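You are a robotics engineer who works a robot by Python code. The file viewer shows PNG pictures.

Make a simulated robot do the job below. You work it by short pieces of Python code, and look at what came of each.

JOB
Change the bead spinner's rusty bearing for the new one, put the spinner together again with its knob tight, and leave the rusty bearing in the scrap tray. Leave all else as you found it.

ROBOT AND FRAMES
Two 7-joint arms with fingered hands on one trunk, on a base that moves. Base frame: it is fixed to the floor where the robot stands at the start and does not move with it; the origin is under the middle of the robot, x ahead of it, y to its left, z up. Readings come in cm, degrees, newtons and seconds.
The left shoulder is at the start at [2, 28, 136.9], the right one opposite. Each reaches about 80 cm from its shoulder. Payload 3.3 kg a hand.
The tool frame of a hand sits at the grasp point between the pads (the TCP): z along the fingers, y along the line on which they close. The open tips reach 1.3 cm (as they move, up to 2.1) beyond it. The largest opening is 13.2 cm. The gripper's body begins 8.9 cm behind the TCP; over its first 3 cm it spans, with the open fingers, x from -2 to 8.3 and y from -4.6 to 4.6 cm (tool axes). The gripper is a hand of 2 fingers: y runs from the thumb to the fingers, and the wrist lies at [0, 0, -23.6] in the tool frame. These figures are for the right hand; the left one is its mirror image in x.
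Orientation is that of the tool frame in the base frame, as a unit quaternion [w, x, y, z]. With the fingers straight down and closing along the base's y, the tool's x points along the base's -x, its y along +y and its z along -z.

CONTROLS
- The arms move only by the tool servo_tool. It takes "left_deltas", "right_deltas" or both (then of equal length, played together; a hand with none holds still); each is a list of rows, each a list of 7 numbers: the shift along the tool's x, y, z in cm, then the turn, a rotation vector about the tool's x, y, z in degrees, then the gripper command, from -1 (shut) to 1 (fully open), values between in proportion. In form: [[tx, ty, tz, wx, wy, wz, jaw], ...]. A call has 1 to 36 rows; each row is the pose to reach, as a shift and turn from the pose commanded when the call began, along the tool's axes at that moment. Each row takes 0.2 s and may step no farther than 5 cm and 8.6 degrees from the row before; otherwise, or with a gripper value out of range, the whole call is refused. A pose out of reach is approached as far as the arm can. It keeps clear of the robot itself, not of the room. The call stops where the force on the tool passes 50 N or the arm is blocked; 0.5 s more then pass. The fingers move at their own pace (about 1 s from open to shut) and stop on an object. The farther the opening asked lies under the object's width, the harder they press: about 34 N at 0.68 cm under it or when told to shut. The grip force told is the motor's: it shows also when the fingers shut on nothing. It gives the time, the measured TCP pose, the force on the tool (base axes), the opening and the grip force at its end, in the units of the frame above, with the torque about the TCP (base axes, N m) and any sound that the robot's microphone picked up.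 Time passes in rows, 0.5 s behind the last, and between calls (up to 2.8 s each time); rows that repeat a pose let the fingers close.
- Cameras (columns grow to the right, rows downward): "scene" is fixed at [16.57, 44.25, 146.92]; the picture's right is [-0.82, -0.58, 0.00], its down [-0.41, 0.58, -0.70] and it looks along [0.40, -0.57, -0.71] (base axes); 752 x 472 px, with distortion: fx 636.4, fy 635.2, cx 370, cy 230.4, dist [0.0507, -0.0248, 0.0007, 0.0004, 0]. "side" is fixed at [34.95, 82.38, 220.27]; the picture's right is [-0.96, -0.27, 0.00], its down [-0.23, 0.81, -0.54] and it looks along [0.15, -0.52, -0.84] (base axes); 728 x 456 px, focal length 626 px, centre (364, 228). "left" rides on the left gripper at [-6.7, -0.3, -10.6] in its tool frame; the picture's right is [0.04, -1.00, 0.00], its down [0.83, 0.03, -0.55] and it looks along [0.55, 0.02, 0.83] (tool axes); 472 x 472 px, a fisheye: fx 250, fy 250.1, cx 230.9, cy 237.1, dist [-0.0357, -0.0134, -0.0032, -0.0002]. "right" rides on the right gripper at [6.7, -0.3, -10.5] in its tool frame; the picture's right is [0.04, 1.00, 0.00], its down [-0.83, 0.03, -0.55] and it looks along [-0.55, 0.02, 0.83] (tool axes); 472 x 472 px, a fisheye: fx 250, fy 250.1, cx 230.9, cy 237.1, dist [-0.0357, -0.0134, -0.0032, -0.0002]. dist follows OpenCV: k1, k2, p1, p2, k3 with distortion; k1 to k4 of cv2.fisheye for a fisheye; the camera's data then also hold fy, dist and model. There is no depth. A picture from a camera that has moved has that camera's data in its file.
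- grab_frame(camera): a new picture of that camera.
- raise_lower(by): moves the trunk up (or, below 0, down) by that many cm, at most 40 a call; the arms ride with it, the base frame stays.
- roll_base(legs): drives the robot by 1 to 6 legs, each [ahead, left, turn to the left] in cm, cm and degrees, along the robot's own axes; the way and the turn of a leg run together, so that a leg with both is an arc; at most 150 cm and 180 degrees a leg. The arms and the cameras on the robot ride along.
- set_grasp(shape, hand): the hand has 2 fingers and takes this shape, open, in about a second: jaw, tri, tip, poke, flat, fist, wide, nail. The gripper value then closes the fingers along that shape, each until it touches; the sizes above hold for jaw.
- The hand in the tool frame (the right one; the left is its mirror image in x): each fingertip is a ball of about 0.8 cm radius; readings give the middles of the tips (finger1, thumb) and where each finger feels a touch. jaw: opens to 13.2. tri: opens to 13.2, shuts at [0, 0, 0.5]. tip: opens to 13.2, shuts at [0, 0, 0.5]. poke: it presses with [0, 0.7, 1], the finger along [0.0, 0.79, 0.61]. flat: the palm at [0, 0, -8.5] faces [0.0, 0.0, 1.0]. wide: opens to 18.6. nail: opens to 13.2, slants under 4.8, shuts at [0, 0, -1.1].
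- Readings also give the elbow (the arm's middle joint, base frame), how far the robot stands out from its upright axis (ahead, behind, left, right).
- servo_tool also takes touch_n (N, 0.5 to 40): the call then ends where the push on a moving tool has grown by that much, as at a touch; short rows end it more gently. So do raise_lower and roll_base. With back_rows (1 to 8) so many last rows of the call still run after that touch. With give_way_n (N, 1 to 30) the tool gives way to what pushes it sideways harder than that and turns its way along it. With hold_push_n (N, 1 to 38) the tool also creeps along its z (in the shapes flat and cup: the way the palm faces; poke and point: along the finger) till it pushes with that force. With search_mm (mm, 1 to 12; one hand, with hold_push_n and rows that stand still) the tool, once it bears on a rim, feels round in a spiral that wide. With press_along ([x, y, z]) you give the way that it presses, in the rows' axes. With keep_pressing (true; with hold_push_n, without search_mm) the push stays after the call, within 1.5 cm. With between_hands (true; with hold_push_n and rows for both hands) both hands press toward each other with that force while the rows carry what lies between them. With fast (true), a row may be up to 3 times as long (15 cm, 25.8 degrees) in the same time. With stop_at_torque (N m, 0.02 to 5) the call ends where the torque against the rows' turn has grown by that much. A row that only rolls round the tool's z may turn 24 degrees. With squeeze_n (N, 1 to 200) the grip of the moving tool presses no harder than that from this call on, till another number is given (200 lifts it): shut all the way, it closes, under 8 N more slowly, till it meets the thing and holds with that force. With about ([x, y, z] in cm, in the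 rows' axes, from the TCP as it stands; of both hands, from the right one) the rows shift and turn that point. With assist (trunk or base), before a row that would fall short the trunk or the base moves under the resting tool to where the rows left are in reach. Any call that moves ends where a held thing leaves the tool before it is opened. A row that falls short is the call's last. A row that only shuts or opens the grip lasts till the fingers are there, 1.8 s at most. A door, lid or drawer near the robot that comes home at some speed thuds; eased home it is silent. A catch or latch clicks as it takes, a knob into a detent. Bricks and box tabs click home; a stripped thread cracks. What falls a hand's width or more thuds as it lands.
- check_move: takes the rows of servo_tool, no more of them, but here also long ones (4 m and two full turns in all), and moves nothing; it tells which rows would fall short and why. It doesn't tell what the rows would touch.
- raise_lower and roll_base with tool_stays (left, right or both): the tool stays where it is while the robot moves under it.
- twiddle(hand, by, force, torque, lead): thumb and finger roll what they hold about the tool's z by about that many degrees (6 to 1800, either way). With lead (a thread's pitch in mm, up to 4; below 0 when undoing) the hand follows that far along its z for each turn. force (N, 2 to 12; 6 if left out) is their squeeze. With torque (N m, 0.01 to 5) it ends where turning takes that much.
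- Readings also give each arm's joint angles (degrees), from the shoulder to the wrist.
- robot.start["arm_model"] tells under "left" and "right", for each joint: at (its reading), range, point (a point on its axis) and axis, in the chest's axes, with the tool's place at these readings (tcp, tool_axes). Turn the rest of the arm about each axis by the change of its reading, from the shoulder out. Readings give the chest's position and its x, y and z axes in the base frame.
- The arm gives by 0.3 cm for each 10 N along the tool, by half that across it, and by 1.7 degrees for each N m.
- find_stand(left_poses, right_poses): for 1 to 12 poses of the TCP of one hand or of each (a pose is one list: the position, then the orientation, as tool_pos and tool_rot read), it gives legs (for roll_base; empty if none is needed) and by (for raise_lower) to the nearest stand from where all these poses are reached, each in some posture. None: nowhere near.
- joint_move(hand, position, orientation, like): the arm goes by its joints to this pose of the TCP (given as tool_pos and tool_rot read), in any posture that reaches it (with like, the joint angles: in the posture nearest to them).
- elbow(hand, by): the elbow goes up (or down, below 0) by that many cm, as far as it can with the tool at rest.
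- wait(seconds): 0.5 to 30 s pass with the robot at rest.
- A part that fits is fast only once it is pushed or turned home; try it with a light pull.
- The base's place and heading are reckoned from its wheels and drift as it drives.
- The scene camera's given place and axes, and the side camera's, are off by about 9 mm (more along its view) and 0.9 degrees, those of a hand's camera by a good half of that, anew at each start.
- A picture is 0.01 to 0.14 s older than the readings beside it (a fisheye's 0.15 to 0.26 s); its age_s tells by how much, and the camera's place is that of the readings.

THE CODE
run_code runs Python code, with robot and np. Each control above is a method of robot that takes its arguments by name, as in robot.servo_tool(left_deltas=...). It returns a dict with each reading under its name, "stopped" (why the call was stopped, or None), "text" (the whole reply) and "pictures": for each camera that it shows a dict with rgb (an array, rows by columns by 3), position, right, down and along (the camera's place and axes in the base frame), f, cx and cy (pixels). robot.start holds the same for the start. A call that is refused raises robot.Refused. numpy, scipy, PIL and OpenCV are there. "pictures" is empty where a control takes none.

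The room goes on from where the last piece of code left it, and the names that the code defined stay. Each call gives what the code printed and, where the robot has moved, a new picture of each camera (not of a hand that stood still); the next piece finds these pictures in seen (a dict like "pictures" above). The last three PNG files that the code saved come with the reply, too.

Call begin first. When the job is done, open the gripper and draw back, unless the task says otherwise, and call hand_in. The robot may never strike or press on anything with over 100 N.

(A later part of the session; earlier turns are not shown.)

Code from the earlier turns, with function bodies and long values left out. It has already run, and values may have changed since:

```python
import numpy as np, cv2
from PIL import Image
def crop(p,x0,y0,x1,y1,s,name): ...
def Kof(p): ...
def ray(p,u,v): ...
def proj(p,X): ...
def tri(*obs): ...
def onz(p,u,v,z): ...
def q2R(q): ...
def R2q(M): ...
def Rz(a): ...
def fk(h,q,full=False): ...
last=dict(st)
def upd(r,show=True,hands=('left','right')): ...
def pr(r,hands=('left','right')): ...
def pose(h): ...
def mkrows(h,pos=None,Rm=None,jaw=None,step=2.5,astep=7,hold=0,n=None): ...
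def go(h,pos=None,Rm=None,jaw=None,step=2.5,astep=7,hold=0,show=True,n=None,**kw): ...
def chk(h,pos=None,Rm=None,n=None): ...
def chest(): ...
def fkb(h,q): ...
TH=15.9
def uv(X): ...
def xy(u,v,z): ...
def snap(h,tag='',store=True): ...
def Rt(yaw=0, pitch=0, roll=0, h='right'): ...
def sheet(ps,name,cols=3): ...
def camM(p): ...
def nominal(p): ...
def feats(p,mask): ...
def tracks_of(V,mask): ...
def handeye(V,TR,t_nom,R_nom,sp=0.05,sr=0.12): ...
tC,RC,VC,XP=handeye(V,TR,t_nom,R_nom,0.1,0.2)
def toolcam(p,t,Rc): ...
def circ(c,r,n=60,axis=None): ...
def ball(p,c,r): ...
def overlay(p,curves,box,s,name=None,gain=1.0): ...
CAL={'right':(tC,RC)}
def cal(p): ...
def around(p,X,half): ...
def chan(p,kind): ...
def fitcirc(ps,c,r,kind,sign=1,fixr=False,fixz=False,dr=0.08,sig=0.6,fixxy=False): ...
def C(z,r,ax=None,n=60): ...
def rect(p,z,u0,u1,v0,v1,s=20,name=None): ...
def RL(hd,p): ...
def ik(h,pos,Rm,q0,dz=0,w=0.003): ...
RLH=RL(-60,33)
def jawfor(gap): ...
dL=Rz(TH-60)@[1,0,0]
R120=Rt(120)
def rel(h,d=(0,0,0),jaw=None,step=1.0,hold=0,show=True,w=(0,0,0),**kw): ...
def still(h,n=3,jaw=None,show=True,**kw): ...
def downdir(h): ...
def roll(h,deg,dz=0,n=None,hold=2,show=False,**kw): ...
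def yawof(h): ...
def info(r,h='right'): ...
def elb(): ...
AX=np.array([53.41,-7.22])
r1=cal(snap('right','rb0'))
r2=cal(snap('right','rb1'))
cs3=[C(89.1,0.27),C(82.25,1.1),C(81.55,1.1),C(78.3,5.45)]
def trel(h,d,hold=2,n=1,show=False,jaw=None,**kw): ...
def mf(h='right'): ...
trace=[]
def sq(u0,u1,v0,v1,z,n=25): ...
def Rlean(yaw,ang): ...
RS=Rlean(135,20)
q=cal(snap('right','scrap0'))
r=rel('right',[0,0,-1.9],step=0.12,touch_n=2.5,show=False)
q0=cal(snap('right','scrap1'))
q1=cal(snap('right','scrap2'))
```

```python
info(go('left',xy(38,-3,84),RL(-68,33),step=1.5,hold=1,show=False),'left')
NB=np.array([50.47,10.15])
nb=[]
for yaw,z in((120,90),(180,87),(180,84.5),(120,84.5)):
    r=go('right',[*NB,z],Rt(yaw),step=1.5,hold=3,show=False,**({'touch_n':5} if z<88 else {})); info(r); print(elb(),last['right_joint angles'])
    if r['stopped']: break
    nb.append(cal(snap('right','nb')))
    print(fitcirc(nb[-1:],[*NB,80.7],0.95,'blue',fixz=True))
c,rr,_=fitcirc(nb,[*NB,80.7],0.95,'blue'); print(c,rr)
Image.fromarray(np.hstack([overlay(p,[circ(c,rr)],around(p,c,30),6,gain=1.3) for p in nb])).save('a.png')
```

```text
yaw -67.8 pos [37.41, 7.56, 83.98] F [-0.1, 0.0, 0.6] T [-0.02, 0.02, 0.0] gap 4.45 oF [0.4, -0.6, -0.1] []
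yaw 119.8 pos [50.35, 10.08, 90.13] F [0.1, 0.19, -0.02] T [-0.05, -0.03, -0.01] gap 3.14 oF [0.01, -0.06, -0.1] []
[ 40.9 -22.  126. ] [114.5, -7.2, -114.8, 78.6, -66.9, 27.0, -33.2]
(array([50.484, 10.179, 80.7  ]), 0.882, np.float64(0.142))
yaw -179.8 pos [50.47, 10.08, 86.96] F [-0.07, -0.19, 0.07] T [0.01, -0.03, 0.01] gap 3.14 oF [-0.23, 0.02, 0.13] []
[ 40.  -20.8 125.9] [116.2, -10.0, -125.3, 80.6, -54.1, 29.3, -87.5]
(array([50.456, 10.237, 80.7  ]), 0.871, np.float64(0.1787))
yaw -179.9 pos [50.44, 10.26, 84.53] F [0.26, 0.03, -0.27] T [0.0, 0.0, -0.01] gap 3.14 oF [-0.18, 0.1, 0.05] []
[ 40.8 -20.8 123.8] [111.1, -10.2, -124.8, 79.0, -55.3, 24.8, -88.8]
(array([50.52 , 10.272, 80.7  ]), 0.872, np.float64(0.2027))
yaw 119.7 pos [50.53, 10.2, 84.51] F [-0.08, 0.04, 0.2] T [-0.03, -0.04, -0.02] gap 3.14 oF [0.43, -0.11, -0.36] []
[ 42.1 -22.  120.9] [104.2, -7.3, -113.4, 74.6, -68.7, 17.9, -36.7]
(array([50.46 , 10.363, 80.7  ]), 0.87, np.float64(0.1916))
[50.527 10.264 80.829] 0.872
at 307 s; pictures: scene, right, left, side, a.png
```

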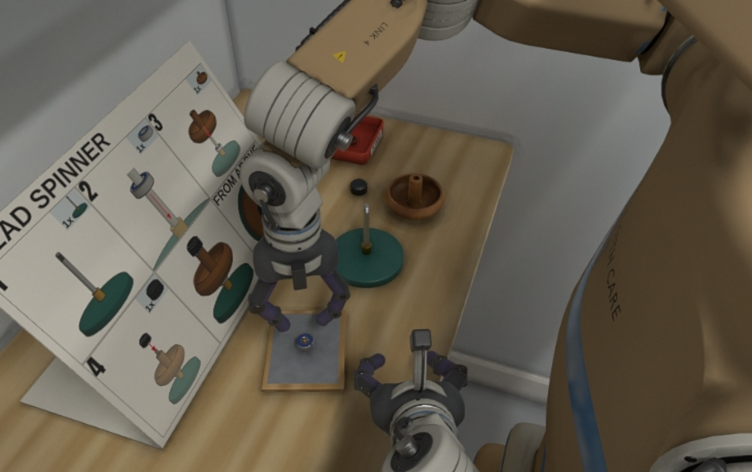

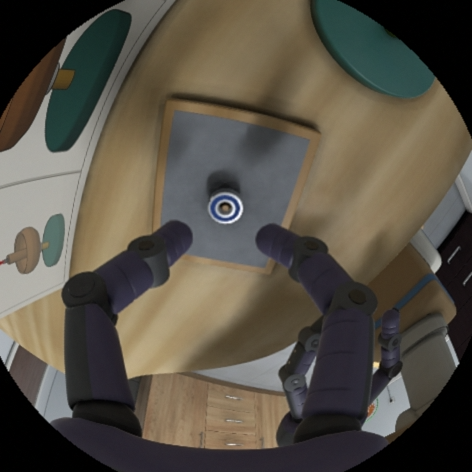

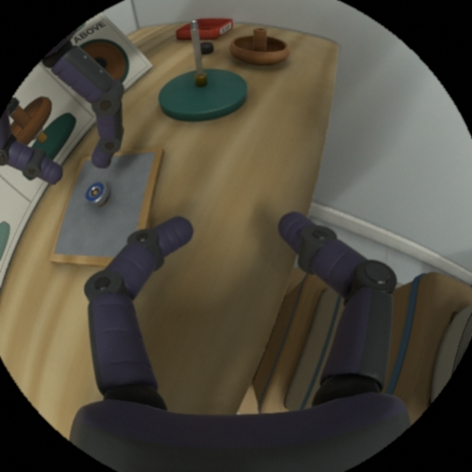

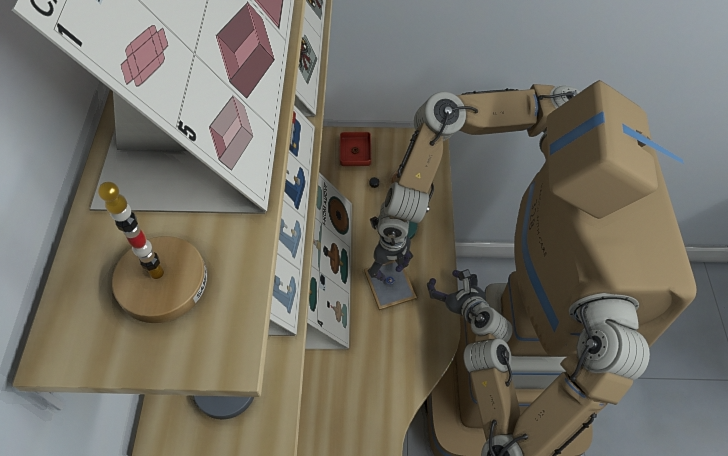

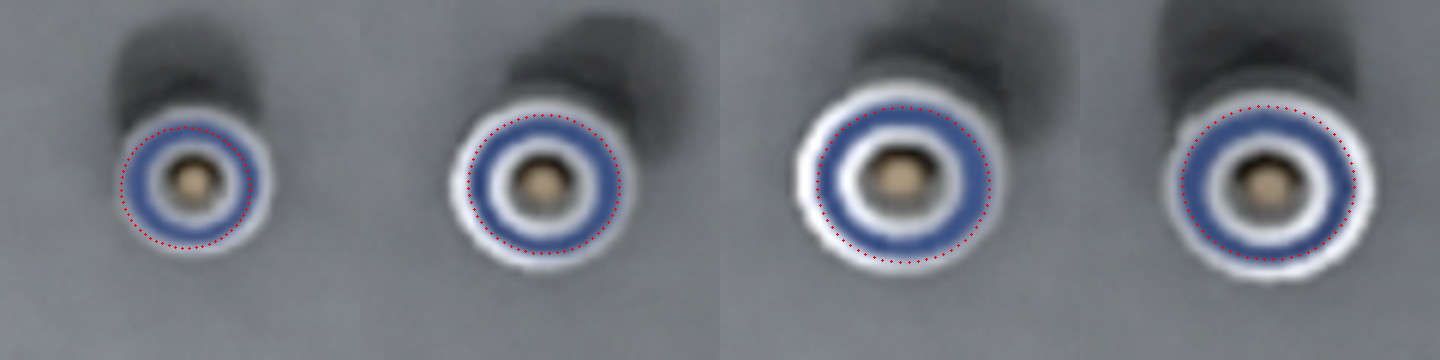

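```python
c,rr,_=fitcirc(nb+VC[1:],[50.5,10.2,80.75],0.87,'blue',fixr=True); print('all',c,rr); NBc=c
def intool(p): 
    q=dict(p); t,Rc=CAL['right']; q['position']=t; q['right'],q['down'],q['along']=Rc.T; return q
tr=intool(trace[-1][0])
for z in(-0.1,0.05,0.2): print('rusty in tool',fitcirc([tr],[0,0,z],0.87,'red',-1,fixz=True))
info(go('right',[NBc[0],NBc[1],82.5],R120,step=0.7,hold=2,show=False,touch_n=3))
q=cal(snap('right','nb5')); c1,_,_=fitcirc([q],NBc,0.87,'blue',fixz=True,fixr=True); print(c1,q['tR'].T@(c1-q['tp']))
d=q['tR'].T@(c1-q['tp'])
info(trel('right',[d[0],d[1],d[2]-0.05],n=5,hold=3,touch_n=3))
q=cal(snap('right','nb6')); lq=snap('left','nb6')
tq=intool(q); print(fitcirc([tq],[0,0,0.05],0.87,'blue',fixz=True))
Image.fromarray(np.hstack([overlay(p,[circ([0,0,0.05],0.87),circ([0,0,0.75],1.1)],(165,195,285,285),6,gain=1.3) for p in(tr,tq)])).save('a.png')
overlay(lq,[],(40,130,160,240),8,'b.png',gain=1.4);
```

```text
all [50.472 10.245 80.661] 0.87
rusty in tool (array([ 0.089,  0.084, -0.1  ]), 0.892, np.float64(0.0807))
rusty in tool (array([-0.014,  0.081,  0.05 ]), 0.905, np.float64(0.08))
rusty in tool (array([-0.117,  0.079,  0.2  ]), 0.919, np.float64(0.0792))
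yaw 120.2 pos [50.52, 10.26, 82.5] F [-0.08, -0.31, -0.07] T [0.01, 0.01, 0.05] gap 3.14 oF [-0.02, -0.25, -0.3] []
[50.498 10.377 80.661] [-0.09494541 -0.07383226  1.83892038]
yaw 120.2 pos [50.47, 10.42, 80.71] F [-0.21, 0.13, -0.36] T [0.0, -0.02, -0.01] gap 3.14 oF [0.33, 0.0, 0.08] []
(array([0.114, 0.004, 0.05 ]), 0.865, np.float64(0.2141))
at 310 s; pictures: scene, right, side, a.png, b.png
```

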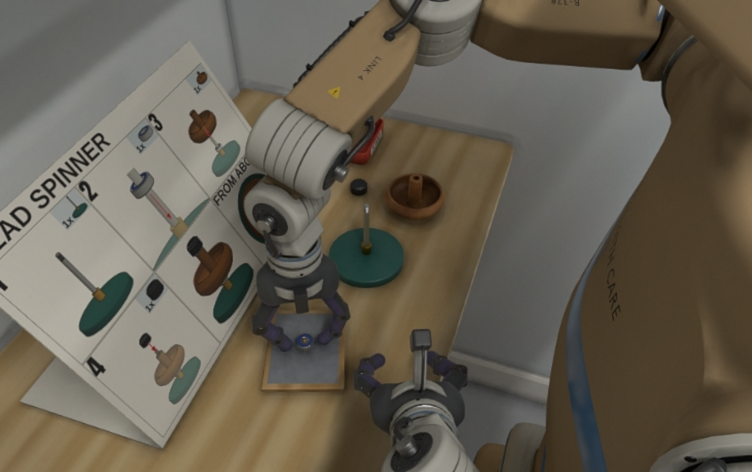

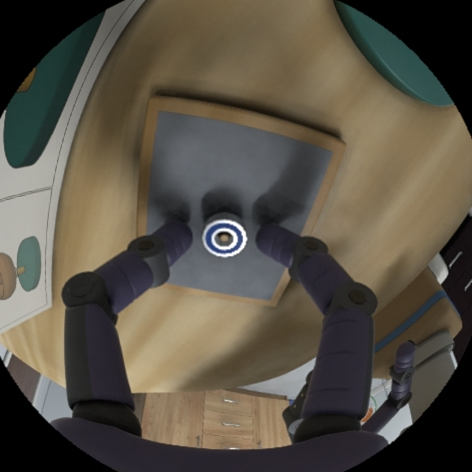

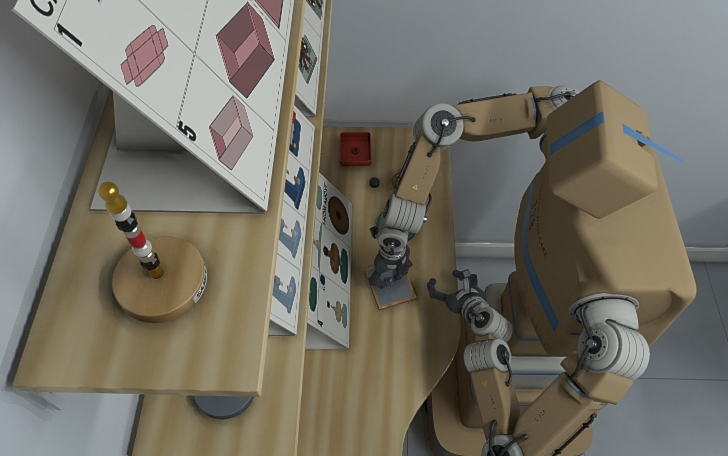

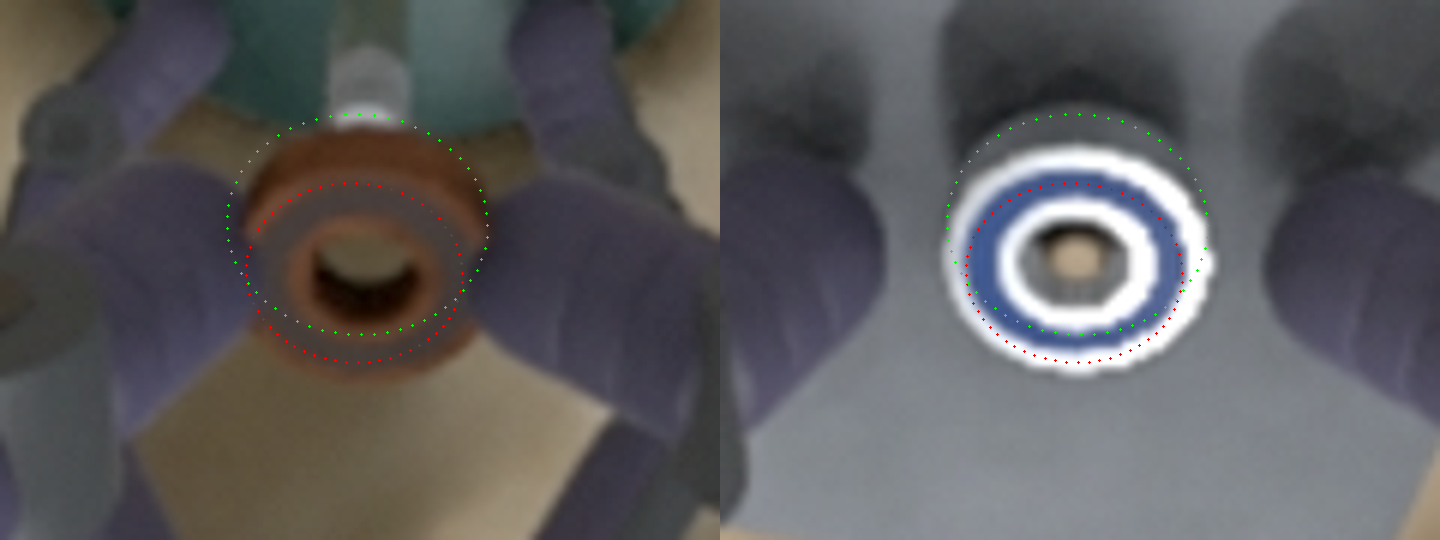

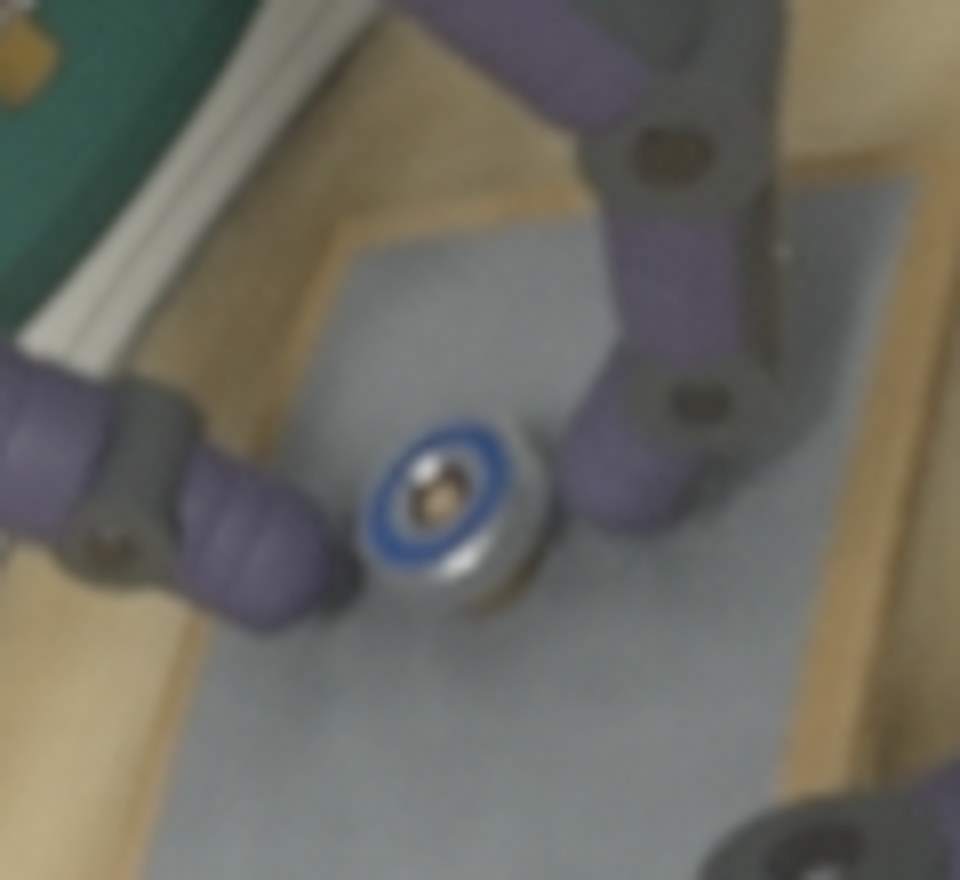

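```python
info(trel('right',[0.04,-0.02,0.1]))
info(still('right',6,jaw=-1,squeeze_n=18,show=False)); print(last['right_fingertips'],last.get('right_touch'))
n1=cal(snap('right','newheld')); 
r=rel('right',[0,0,0.5],step=0.12,hold=2,show=False,touch_n=5); info(r)
r=rel('right',[0,0,2.0],step=0.25,hold=2,show=False,touch_n=5); info(r); print(last['right_fingertips'],last.get('right_touch'))
n2=cal(snap('right','newheld2')); lq=snap('left','nb7')
for n_ in(n1,n2): print(fitcirc([intool(n_)],[0,0,0.05],0.87,'blue',fixz=True))
Image.fromarray(np.hstack([overlay(intool(p),[circ([0,0,0.05],0.87),circ([0,0,0.75],1.1)],(165,175,285,285),6,gain=1.3) for p in(n1,n2)])).save('a.png')
overlay(lq,[],(20,110,140,230),8,'b.png',gain=1.4);
```

```text
yaw 120.2 pos [50.46, 10.22, 80.78] F [0.09, 0.16, 0.06] T [-0.03, 0.02, -0.02] gap 3.14 oF [-0.09, 0.14, 0.01] []
yaw 120.2 pos [50.46, 10.22, 80.77] F [0.08, -0.1, 0.15] T [-0.05, 0.03, 0.0] gap 1.73 oF [0.07, -0.15, -0.12] []
[[-0.03, 1.46, 0.52], [0.02, -1.64, 0.42]] [[0.03, 0.94, 0.57], [0.0, -1.14, 0.34]]
yaw 120.2 pos [50.43, 10.23, 81.09] F [0.23, -0.36, -0.17] T [0.0, -0.01, 0.0] gap 1.73 oF [-0.09, -0.08, -0.57] []
yaw 120.2 pos [50.41, 10.2, 83.06] F [0.06, -0.06, 0.07] T [0.03, 0.0, -0.01] gap 1.73 oF [0.12, -0.03, 0.06] []
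[[-0.03, 1.46, 0.52], [0.02, -1.64, 0.42]] [[0.01, 1.01, 0.55], [-0.01, -1.09, 0.36]]
(array([-0.056, -0.04 ,  0.05 ]), 0.872, np.float64(0.1928))
(array([-0.056, -0.039,  0.05 ]), 0.872, np.float64(0.1924))
at 317 s; pictures: scene, right, side, a.png, b.png
```

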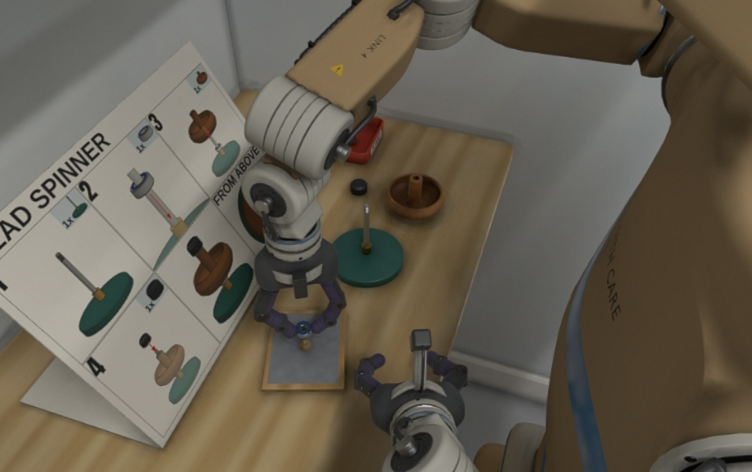

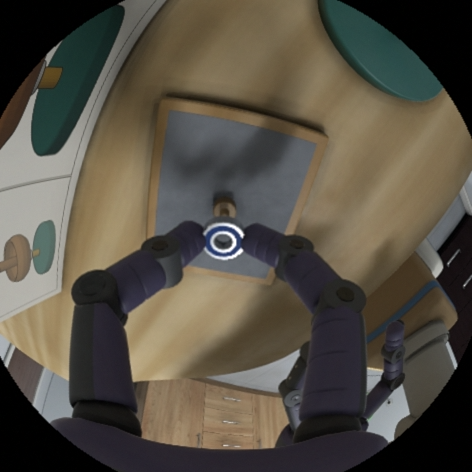

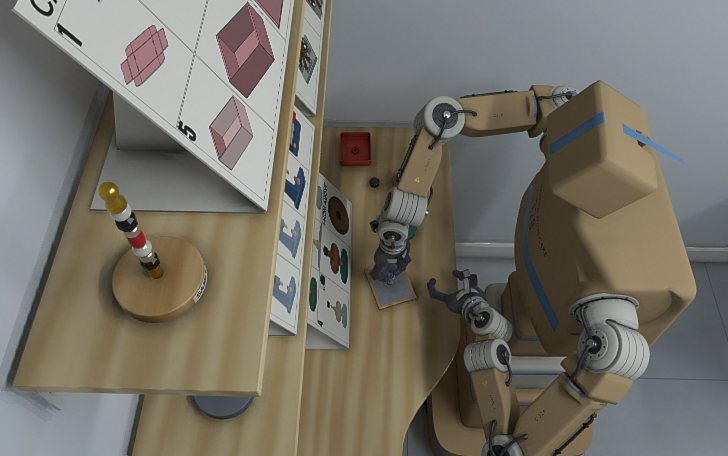

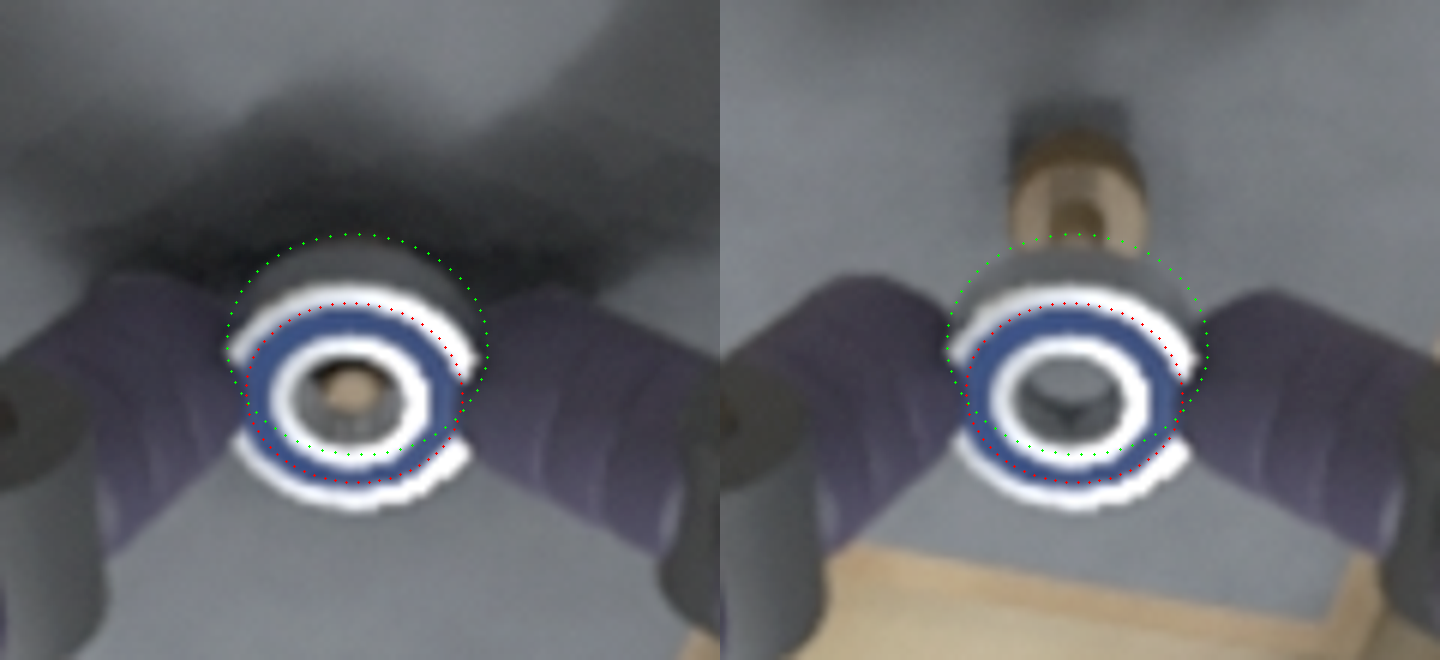

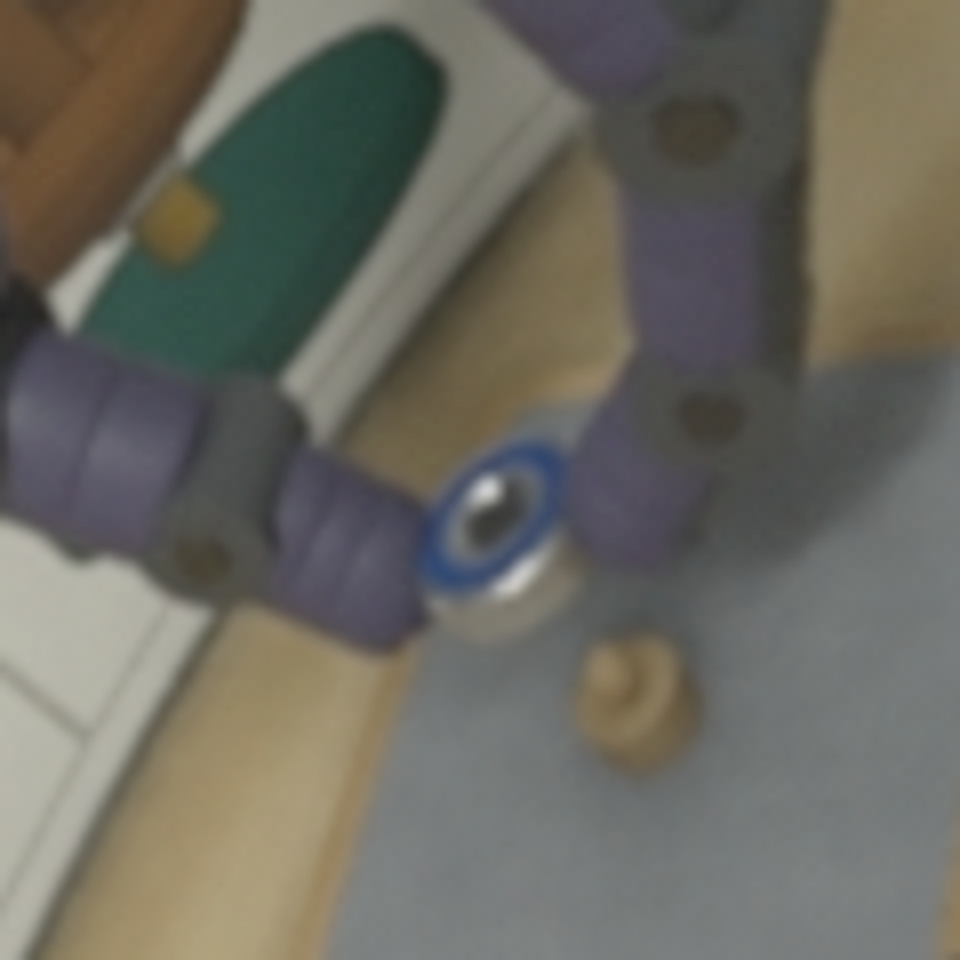

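```python
info(rel('right',[0,0,10.5],step=1.5,show=False))
info(go('right',[*AX,93.5],R120,step=1.5,hold=1,show=False)); print(elb())
def left_hold():
    info(go('left',np.array([*AX,82.5])-9*dL,RLH,step=1.5,hold=1,show=False),'left')
    info(go('left',np.array([*AX,81.4])-7.5*dL,RLH,step=0.8,hold=1,show=False),'left')
    info(go('left',np.array([*AX,81.3])-3.5*dL,RLH,step=0.8,hold=2,touch_n=4,show=False),'left')
    r=rel('left',[0,0,-1.1],step=0.12,touch_n=3,show=False); info(r,'left'); print(last.get('left_touch'))
    assert r['stopped']
    info(still('left',8,hold_push_n=18,press_along=downdir('left'),keep_pressing=True,show=False),'left')
left_hold()
q=cal(snap('right','nb8')); lq=snap('left','nb8')
overlay(q,cs3,(150,100,310,290),5,'a.png',gain=1.4);
```

```text
yaw 120.2 pos [50.38, 10.33, 93.55] F [0.3, -0.1, -0.1] T [-0.03, -0.01, 0.0] gap 1.73 oF [0.0, 0.8, 0.2] []
yaw 120.2 pos [53.41, -7.15, 93.55] F [-0.8, -0.3, -0.5] T [0.0, -0.02, 0.02] gap 1.71 oF [-0.2, 0.4, 0.0] []
[ 37.7 -38.2 129.5]
yaw -59.9 pos [46.85, -1.08, 82.53] F [0.3, -0.3, -0.2] T [-0.01, 0.02, -0.02] gap 4.45 oF [0.1, 0.2, 0.3] []
yaw -59.9 pos [47.93, -2.19, 81.37] F [-0.8, 0.3, -0.6] T [-0.02, -0.05, -0.04] gap 4.45 oF [-0.1, -0.2, -0.5] []
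yaw -60.3 pos [51.01, -4.7, 81.21] F [0.23, 0.09, -0.19] T [0.02, -0.01, -0.03] gap 4.45 oF [-0.13, 0.09, -0.37] []
yaw -60.3 pos [50.96, -4.69, 80.67] F [0.9, 1.2, 1.6] T [-0.06, -0.01, 0.0] gap 4.5 oF [-0.4, 0.4, 0.1] ["stopped in row 9 (left hand): the force on the tool changed by as much as was asked; the commanded pose now lies on the row's line, as far along as the tool got"]
[None, [0.52, -3.42, 1.36]]
yaw -60.0 pos [50.99, -4.67, 80.63] F [-0.33, 2.6, 15.23] T [-0.1, -0.07, 0.01] gap 4.56 oF [-0.06, -0.04, -0.18] []
at 332 s; pictures: scene, right, left, side, a.png
```

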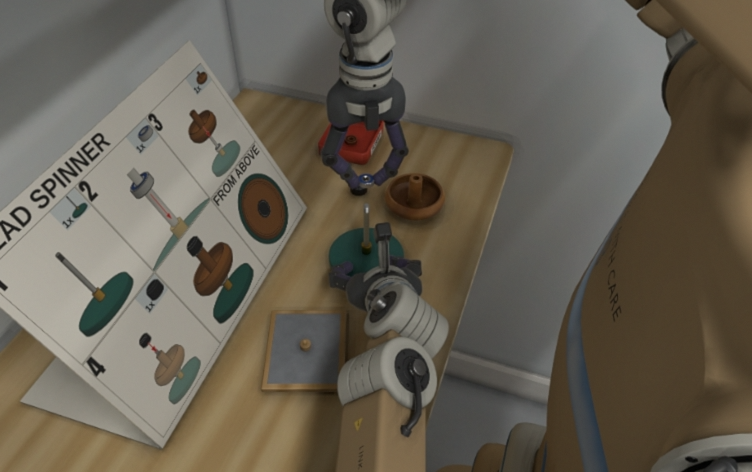

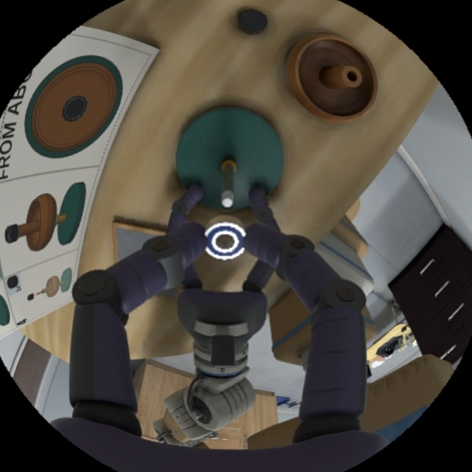

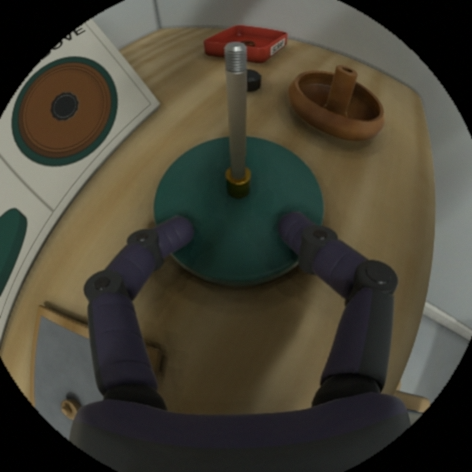

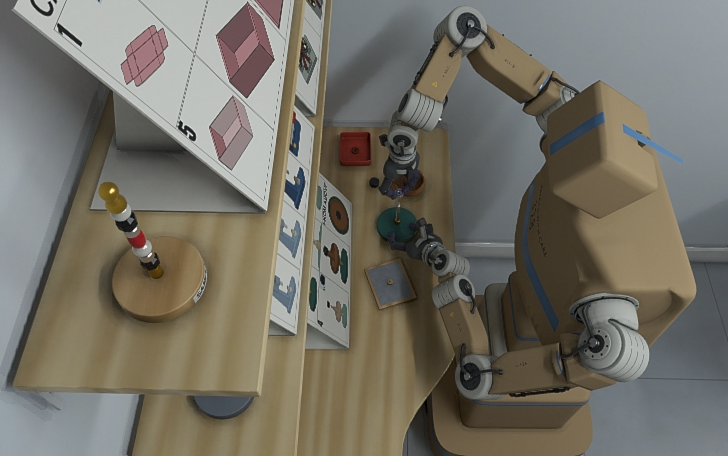

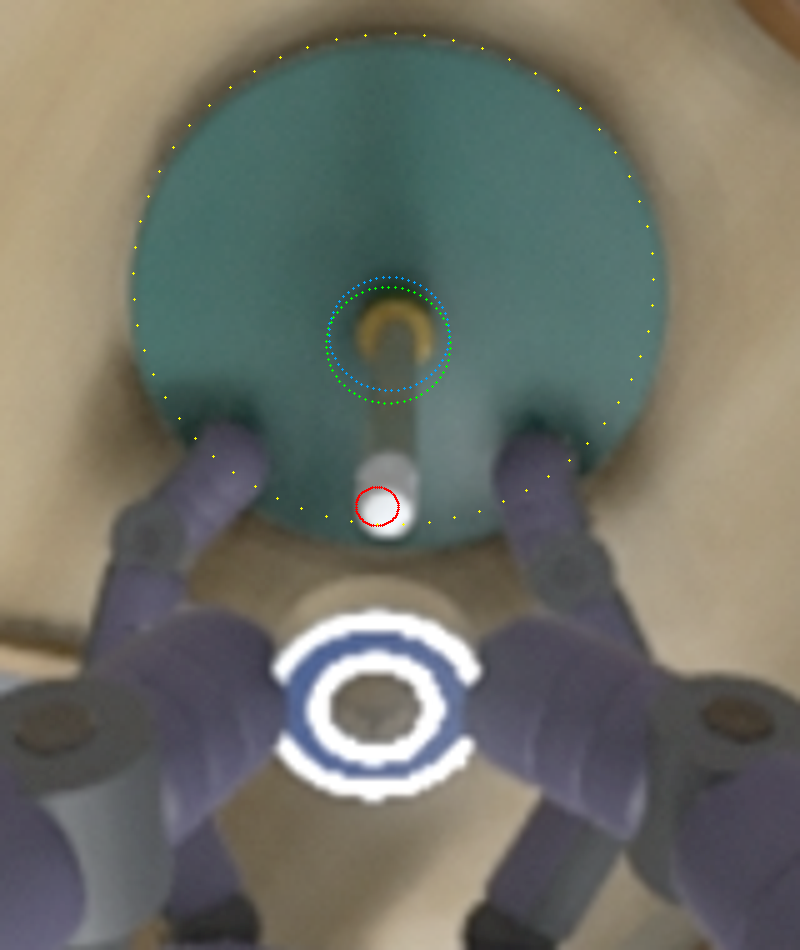

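```python
def shafttop(p,ztop=89.12):
    u0=proj(p,[*AX,ztop])[0]; g=p['rgb'].astype(float).min(2)
    x0,y0=int(round(u0[0])),int(round(u0[1])); w=8
    sub=g[y0-w:y0+w+1,x0-w:x0+w+1]; m=sub>sub.max()*0.85
    from scipy.ndimage import label
    lb,n=label(m); k=np.argmax([ (lb==i+1).sum() for i in range(n)])+1; yy,xx=np.nonzero(lb==k)
    u=(xx.mean()+x0-w,yy.mean()+y0-w); o,d=ray(p,*u); X=o+d*(ztop-o[2])/d[2]
    return X,p['tR'].T@(X-p['tp']),u
def basec(p):
    c,rr,_=fitcirc([p],[*AX,79.3],5.45,'green',1,fixz=True); return c,p['tR'].T@(c-p['tp']),rr
for t in trace[:6]:
    p=t[0]; X,d,u=shafttop(p); b=basec(p)
    print(p['tp'],'top',X.round(2),d.round(2),'base',b[0],b[1].round(2),b[2],'brg',fitcirc([intool(p)],[0,0,0.05],0.87,'red',-1,fixz=True)[0])
for p in(r1,r2,q):
    X,d,u=shafttop(p); b=basec(p); print(p['tp'],'top',X.round(2),d.round(2),'base',b[0],b[1].round(2),b[2])
print(fitcirc([intool(q)],[0,0,0.05],0.87,'blue',fixz=True), q['tR'][:,2])
```

```text
[53.4  -7.16 84.12] top [53.24 -7.11 89.12] [-0.12  0.09 -5.  ] base [53.258 -7.183 79.3  ] [-0.11  0.1   4.82] 5.497 brg [0.001 0.046 0.05 ]
[53.47 -7.04 85.01] top [53.43 -7.17 89.12] [ 0.08  0.12 -4.11] base [53.354 -7.104 79.3  ] [-0.06  0.12  5.71] 5.434 brg [-0.014  0.088  0.05 ]
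[53.46 -7.14 86.34] top [53.36 -7.12 89.12] [-0.07  0.05 -2.78] base [53.351 -7.135 79.3  ] [-0.11  0.07  7.04] 5.474 brg [-0.012  0.084  0.05 ]
[53.43 -7.15 87.17] top [53.36 -7.22 89.12] [ 0.01  0.1  -1.95] base [53.35  -7.231 79.3  ] [-0.04  0.11  7.87] 5.441 brg [-0.021  0.083  0.05 ]
[53.35 -7.22 88.16] top [53.37 -7.28 89.12] [ 0.06  0.03 -0.96] base [53.328 -7.248 79.3  ] [-0.04  0.03  8.86] 5.425 brg [-0.035  0.08   0.05 ]
[53.27 -7.09 89.24] top [53.24 -7.11 89.12] [-0.01  0.04  0.12] base [53.223 -7.076 79.3  ] [-0.06  0.03  9.94] 5.444 brg [-0.019  0.067  0.05 ]
[53.47 -7.37 92.98] top [53.44 -7.3  89.12] [-0.09 -0.04  3.86] base [53.421 -7.24  79.3  ] [-0.19 -0.06 13.68] 5.441
[53.41 -7.28 89.01] top [53.29 -7.21 89.12] [-0.13  0.03 -0.11] base [53.258 -7.196 79.3  ] [-0.21  0.04  9.71] 5.452
[53.36 -7.25 93.65] top [53.25 -7.26 89.12] [-0.1   0.08  4.53] base [53.239 -7.25  79.3  ] [-0.16  0.05 14.35] 5.456
(array([-0.039,  0.044,  0.05 ]), 0.87, np.float64(0.1585)) [ 0.00221374 -0.0052081  -0.99998399]
at 332 s; pictures: none, as the robot has not moved
```

```python
Rr_=pose('right')[1]
info(rel('right',Rr_@[-0.07,0.03,0]+[0,0,-3.3],step=0.6,hold=3,show=False,touch_n=3))
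q=cal(snap('right','nb9')); lq=snap('left','nb9'); b=basec(q); print(b[0],b[1].round(2),b[2], fitcirc([intool(q)],[0,0,0.05],0.87,'blue',fixz=True))
print('ref',trace[6][0]['tp'],basec(trace[6][0])[1].round(2))
Image.fromarray(np.hstack([overlay(p,[],(175,150,275,280),6,gain=1.3) for p in(trace[6][0],q)])).save('a.png')
Image.fromarray(np.hstack([overlay(p,[],(175,0,295,100),6,gain=1.4) for p in(trace[6][1],lq)])).save('b.png')
```

```text
yaw 120.2 pos [53.39, -7.25, 90.31] F [0.14, 0.16, -0.07] T [0.03, 0.04, -0.06] gap 1.69 oF [-0.92, 4.21, 17.39] []
[53.345 -7.247 79.3  ] [-0.09  0.   11.01] 5.433 (array([-0.038,  0.034,  0.05 ]), 0.864, np.float64(0.1751))
ref [53.35 -7.19 90.26] [ 0.06  0.07 10.96]
at 334 s; pictures: scene, right, side, a.png, b.png
```

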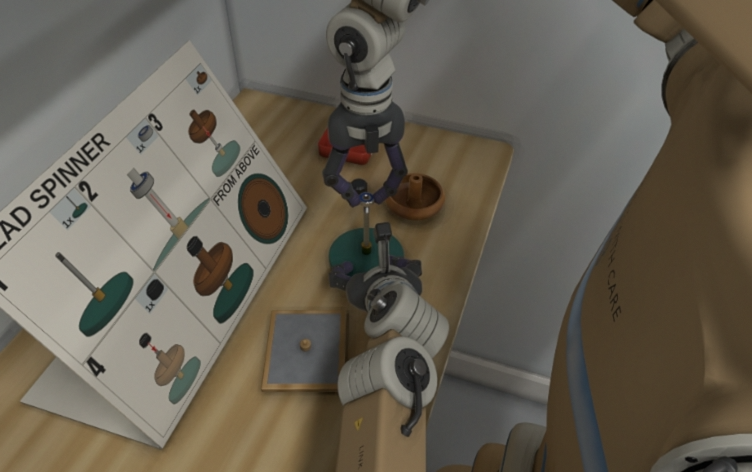

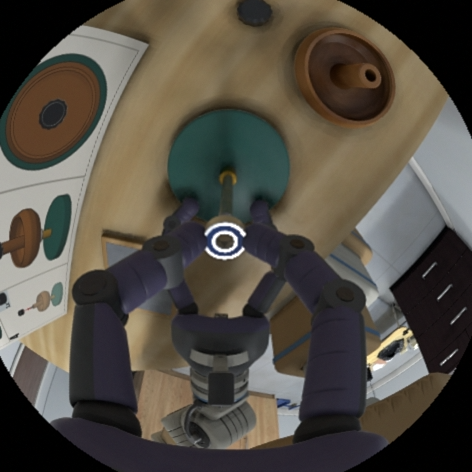

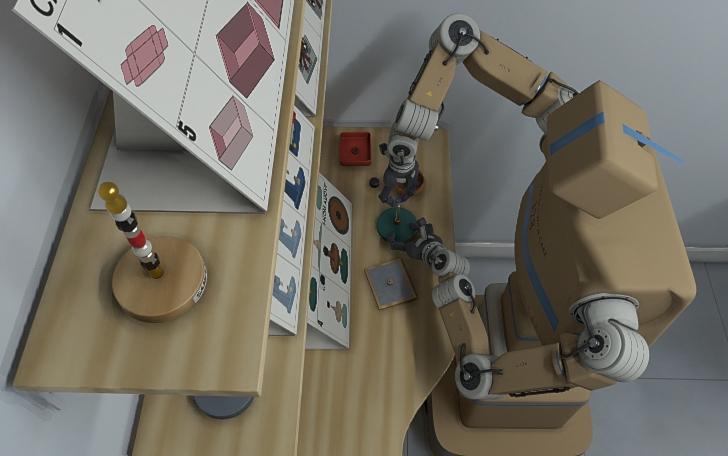

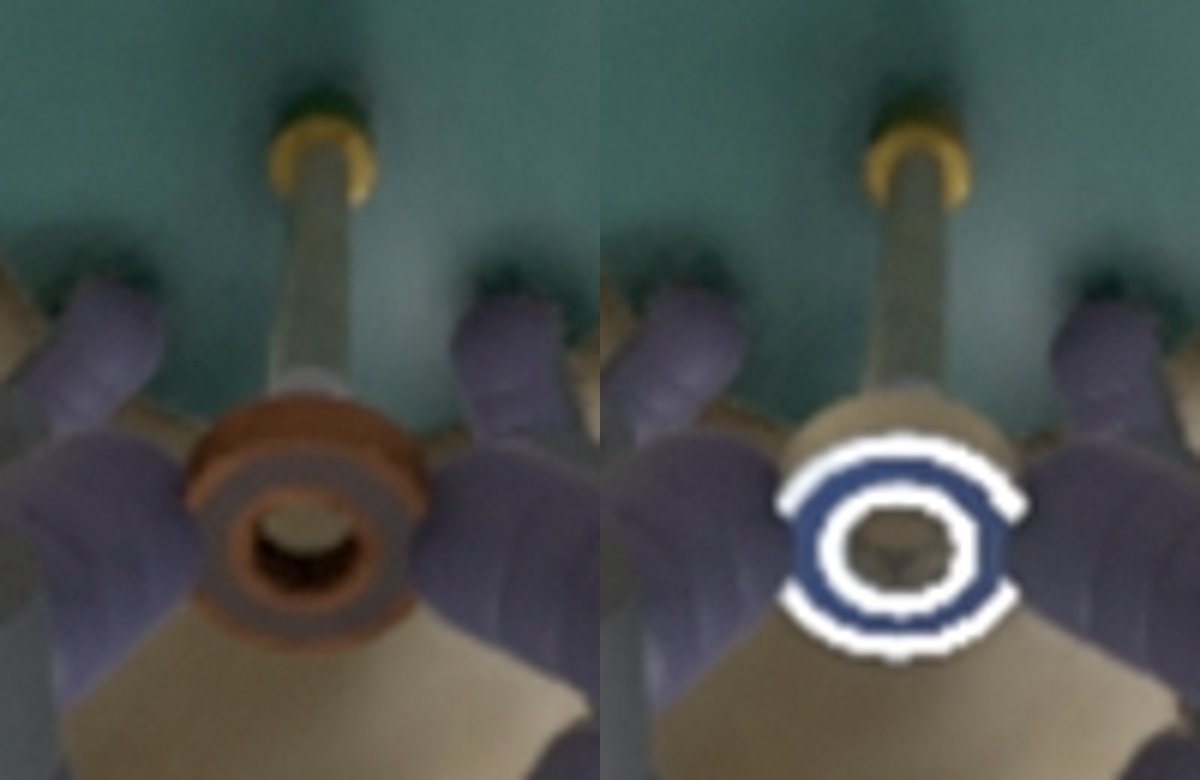

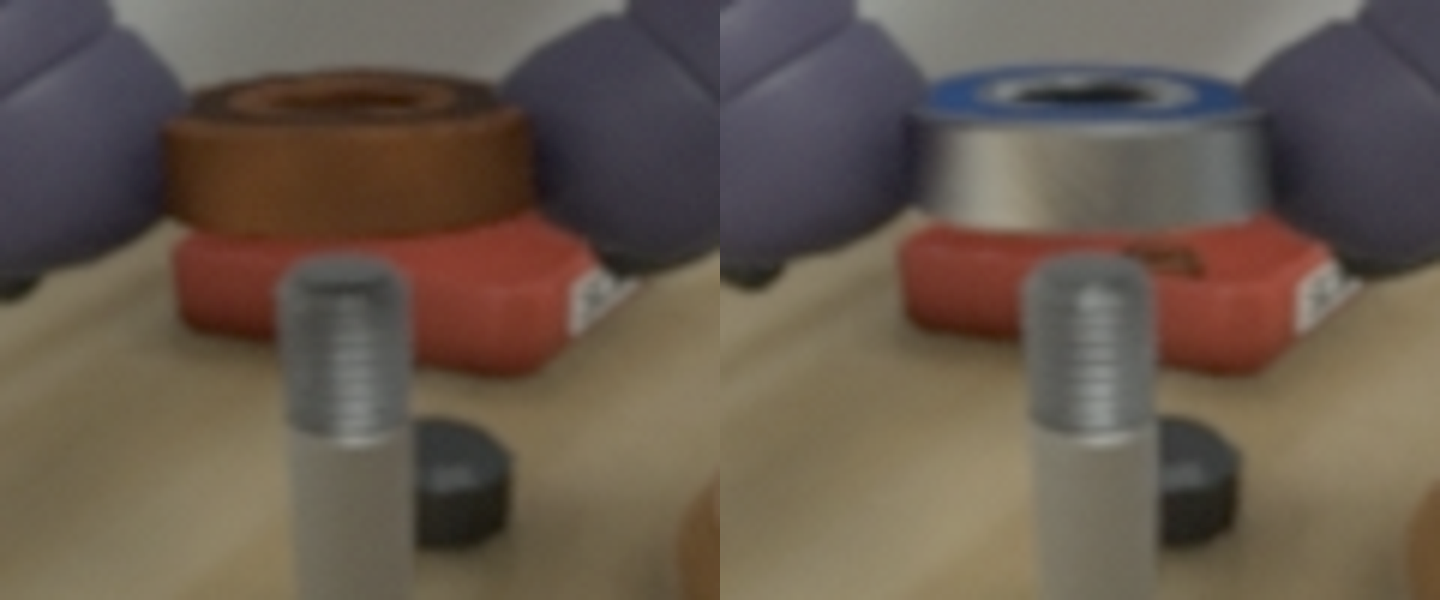

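```python
r=rel('right',[0,0,-1.7],step=0.1,hold=2,show=False,touch_n=4); info(r)
qa=cal(snap('right','ins0')); la=snap('left','ins0')
def slide(total,dz=1.0,touch=5,step=0.2):
    done=0; r=None
    while done<total-1e-6:
        F=mf(); cor=np.clip(np.where(np.abs(F[:2])>0.7,F[:2]*0.025,0),-0.08,0.08); d=min(dz,total-done)
        r=rel('right',[cor[0],cor[1],-d],step=step,hold=2,show=False,touch_n=touch); info(r); done+=d
        if r['stopped']: break
    return r
if not r['stopped'] and r['right_tool_pos'][2]<88.9:
    r=slide(5.6)
qb=cal(snap('right','ins1')); lb=snap('left','ins1')
Image.fromarray(np.hstack([overlay(p,[],(175,180,275,310),6,gain=1.3) for p in(qa,qb)])).save('a.png')
Image.fromarray(np.hstack([overlay(p,[],(175,10,295,220),5,gain=1.4) for p in(la,lb)])).save('b.png')
```

```text
yaw 120.2 pos [53.44, -7.22, 88.73] F [-0.15, -0.67, -0.23] T [0.0, 0.0, 0.02] gap 1.71 oF [-1.51, 3.45, 17.09] []
yaw 120.2 pos [53.37, -7.23, 87.68] F [-0.38, -1.74, 0.54] T [0.02, 0.04, -0.02] gap 1.71 oF [-1.78, 4.24, 17.98] []
yaw 120.2 pos [53.29, -7.26, 86.6] F [0.2, -0.16, -0.24] T [-0.01, 0.0, -0.02] gap 1.7 oF [-1.33, 3.23, 17.01] []
yaw 120.2 pos [53.31, -7.34, 85.67] F [0.0, 0.15, 0.23] T [-0.02, 0.02, -0.04] gap 1.7 oF [-0.75, 3.7, 16.95] []
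yaw 120.2 pos [53.51, -7.29, 84.56] F [-0.26, 0.2, -0.26] T [0.02, -0.01, 0.01] gap 1.7 oF [-2.54, 3.92, 17.84] []
yaw 120.2 pos [53.36, -7.15, 83.72] F [-0.16, -0.26, 0.13] T [-0.02, 0.04, -0.01] gap 1.71 oF [-1.01, 2.51, 16.93] []
yaw 120.2 pos [53.3, -7.36, 82.99] F [-0.1, -0.83, -0.17] T [0.02, -0.01, 0.0] gap 1.71 oF [-2.3, 4.53, 18.12] []
at 348 s; pictures: scene, right, side, a.png, b.png
```

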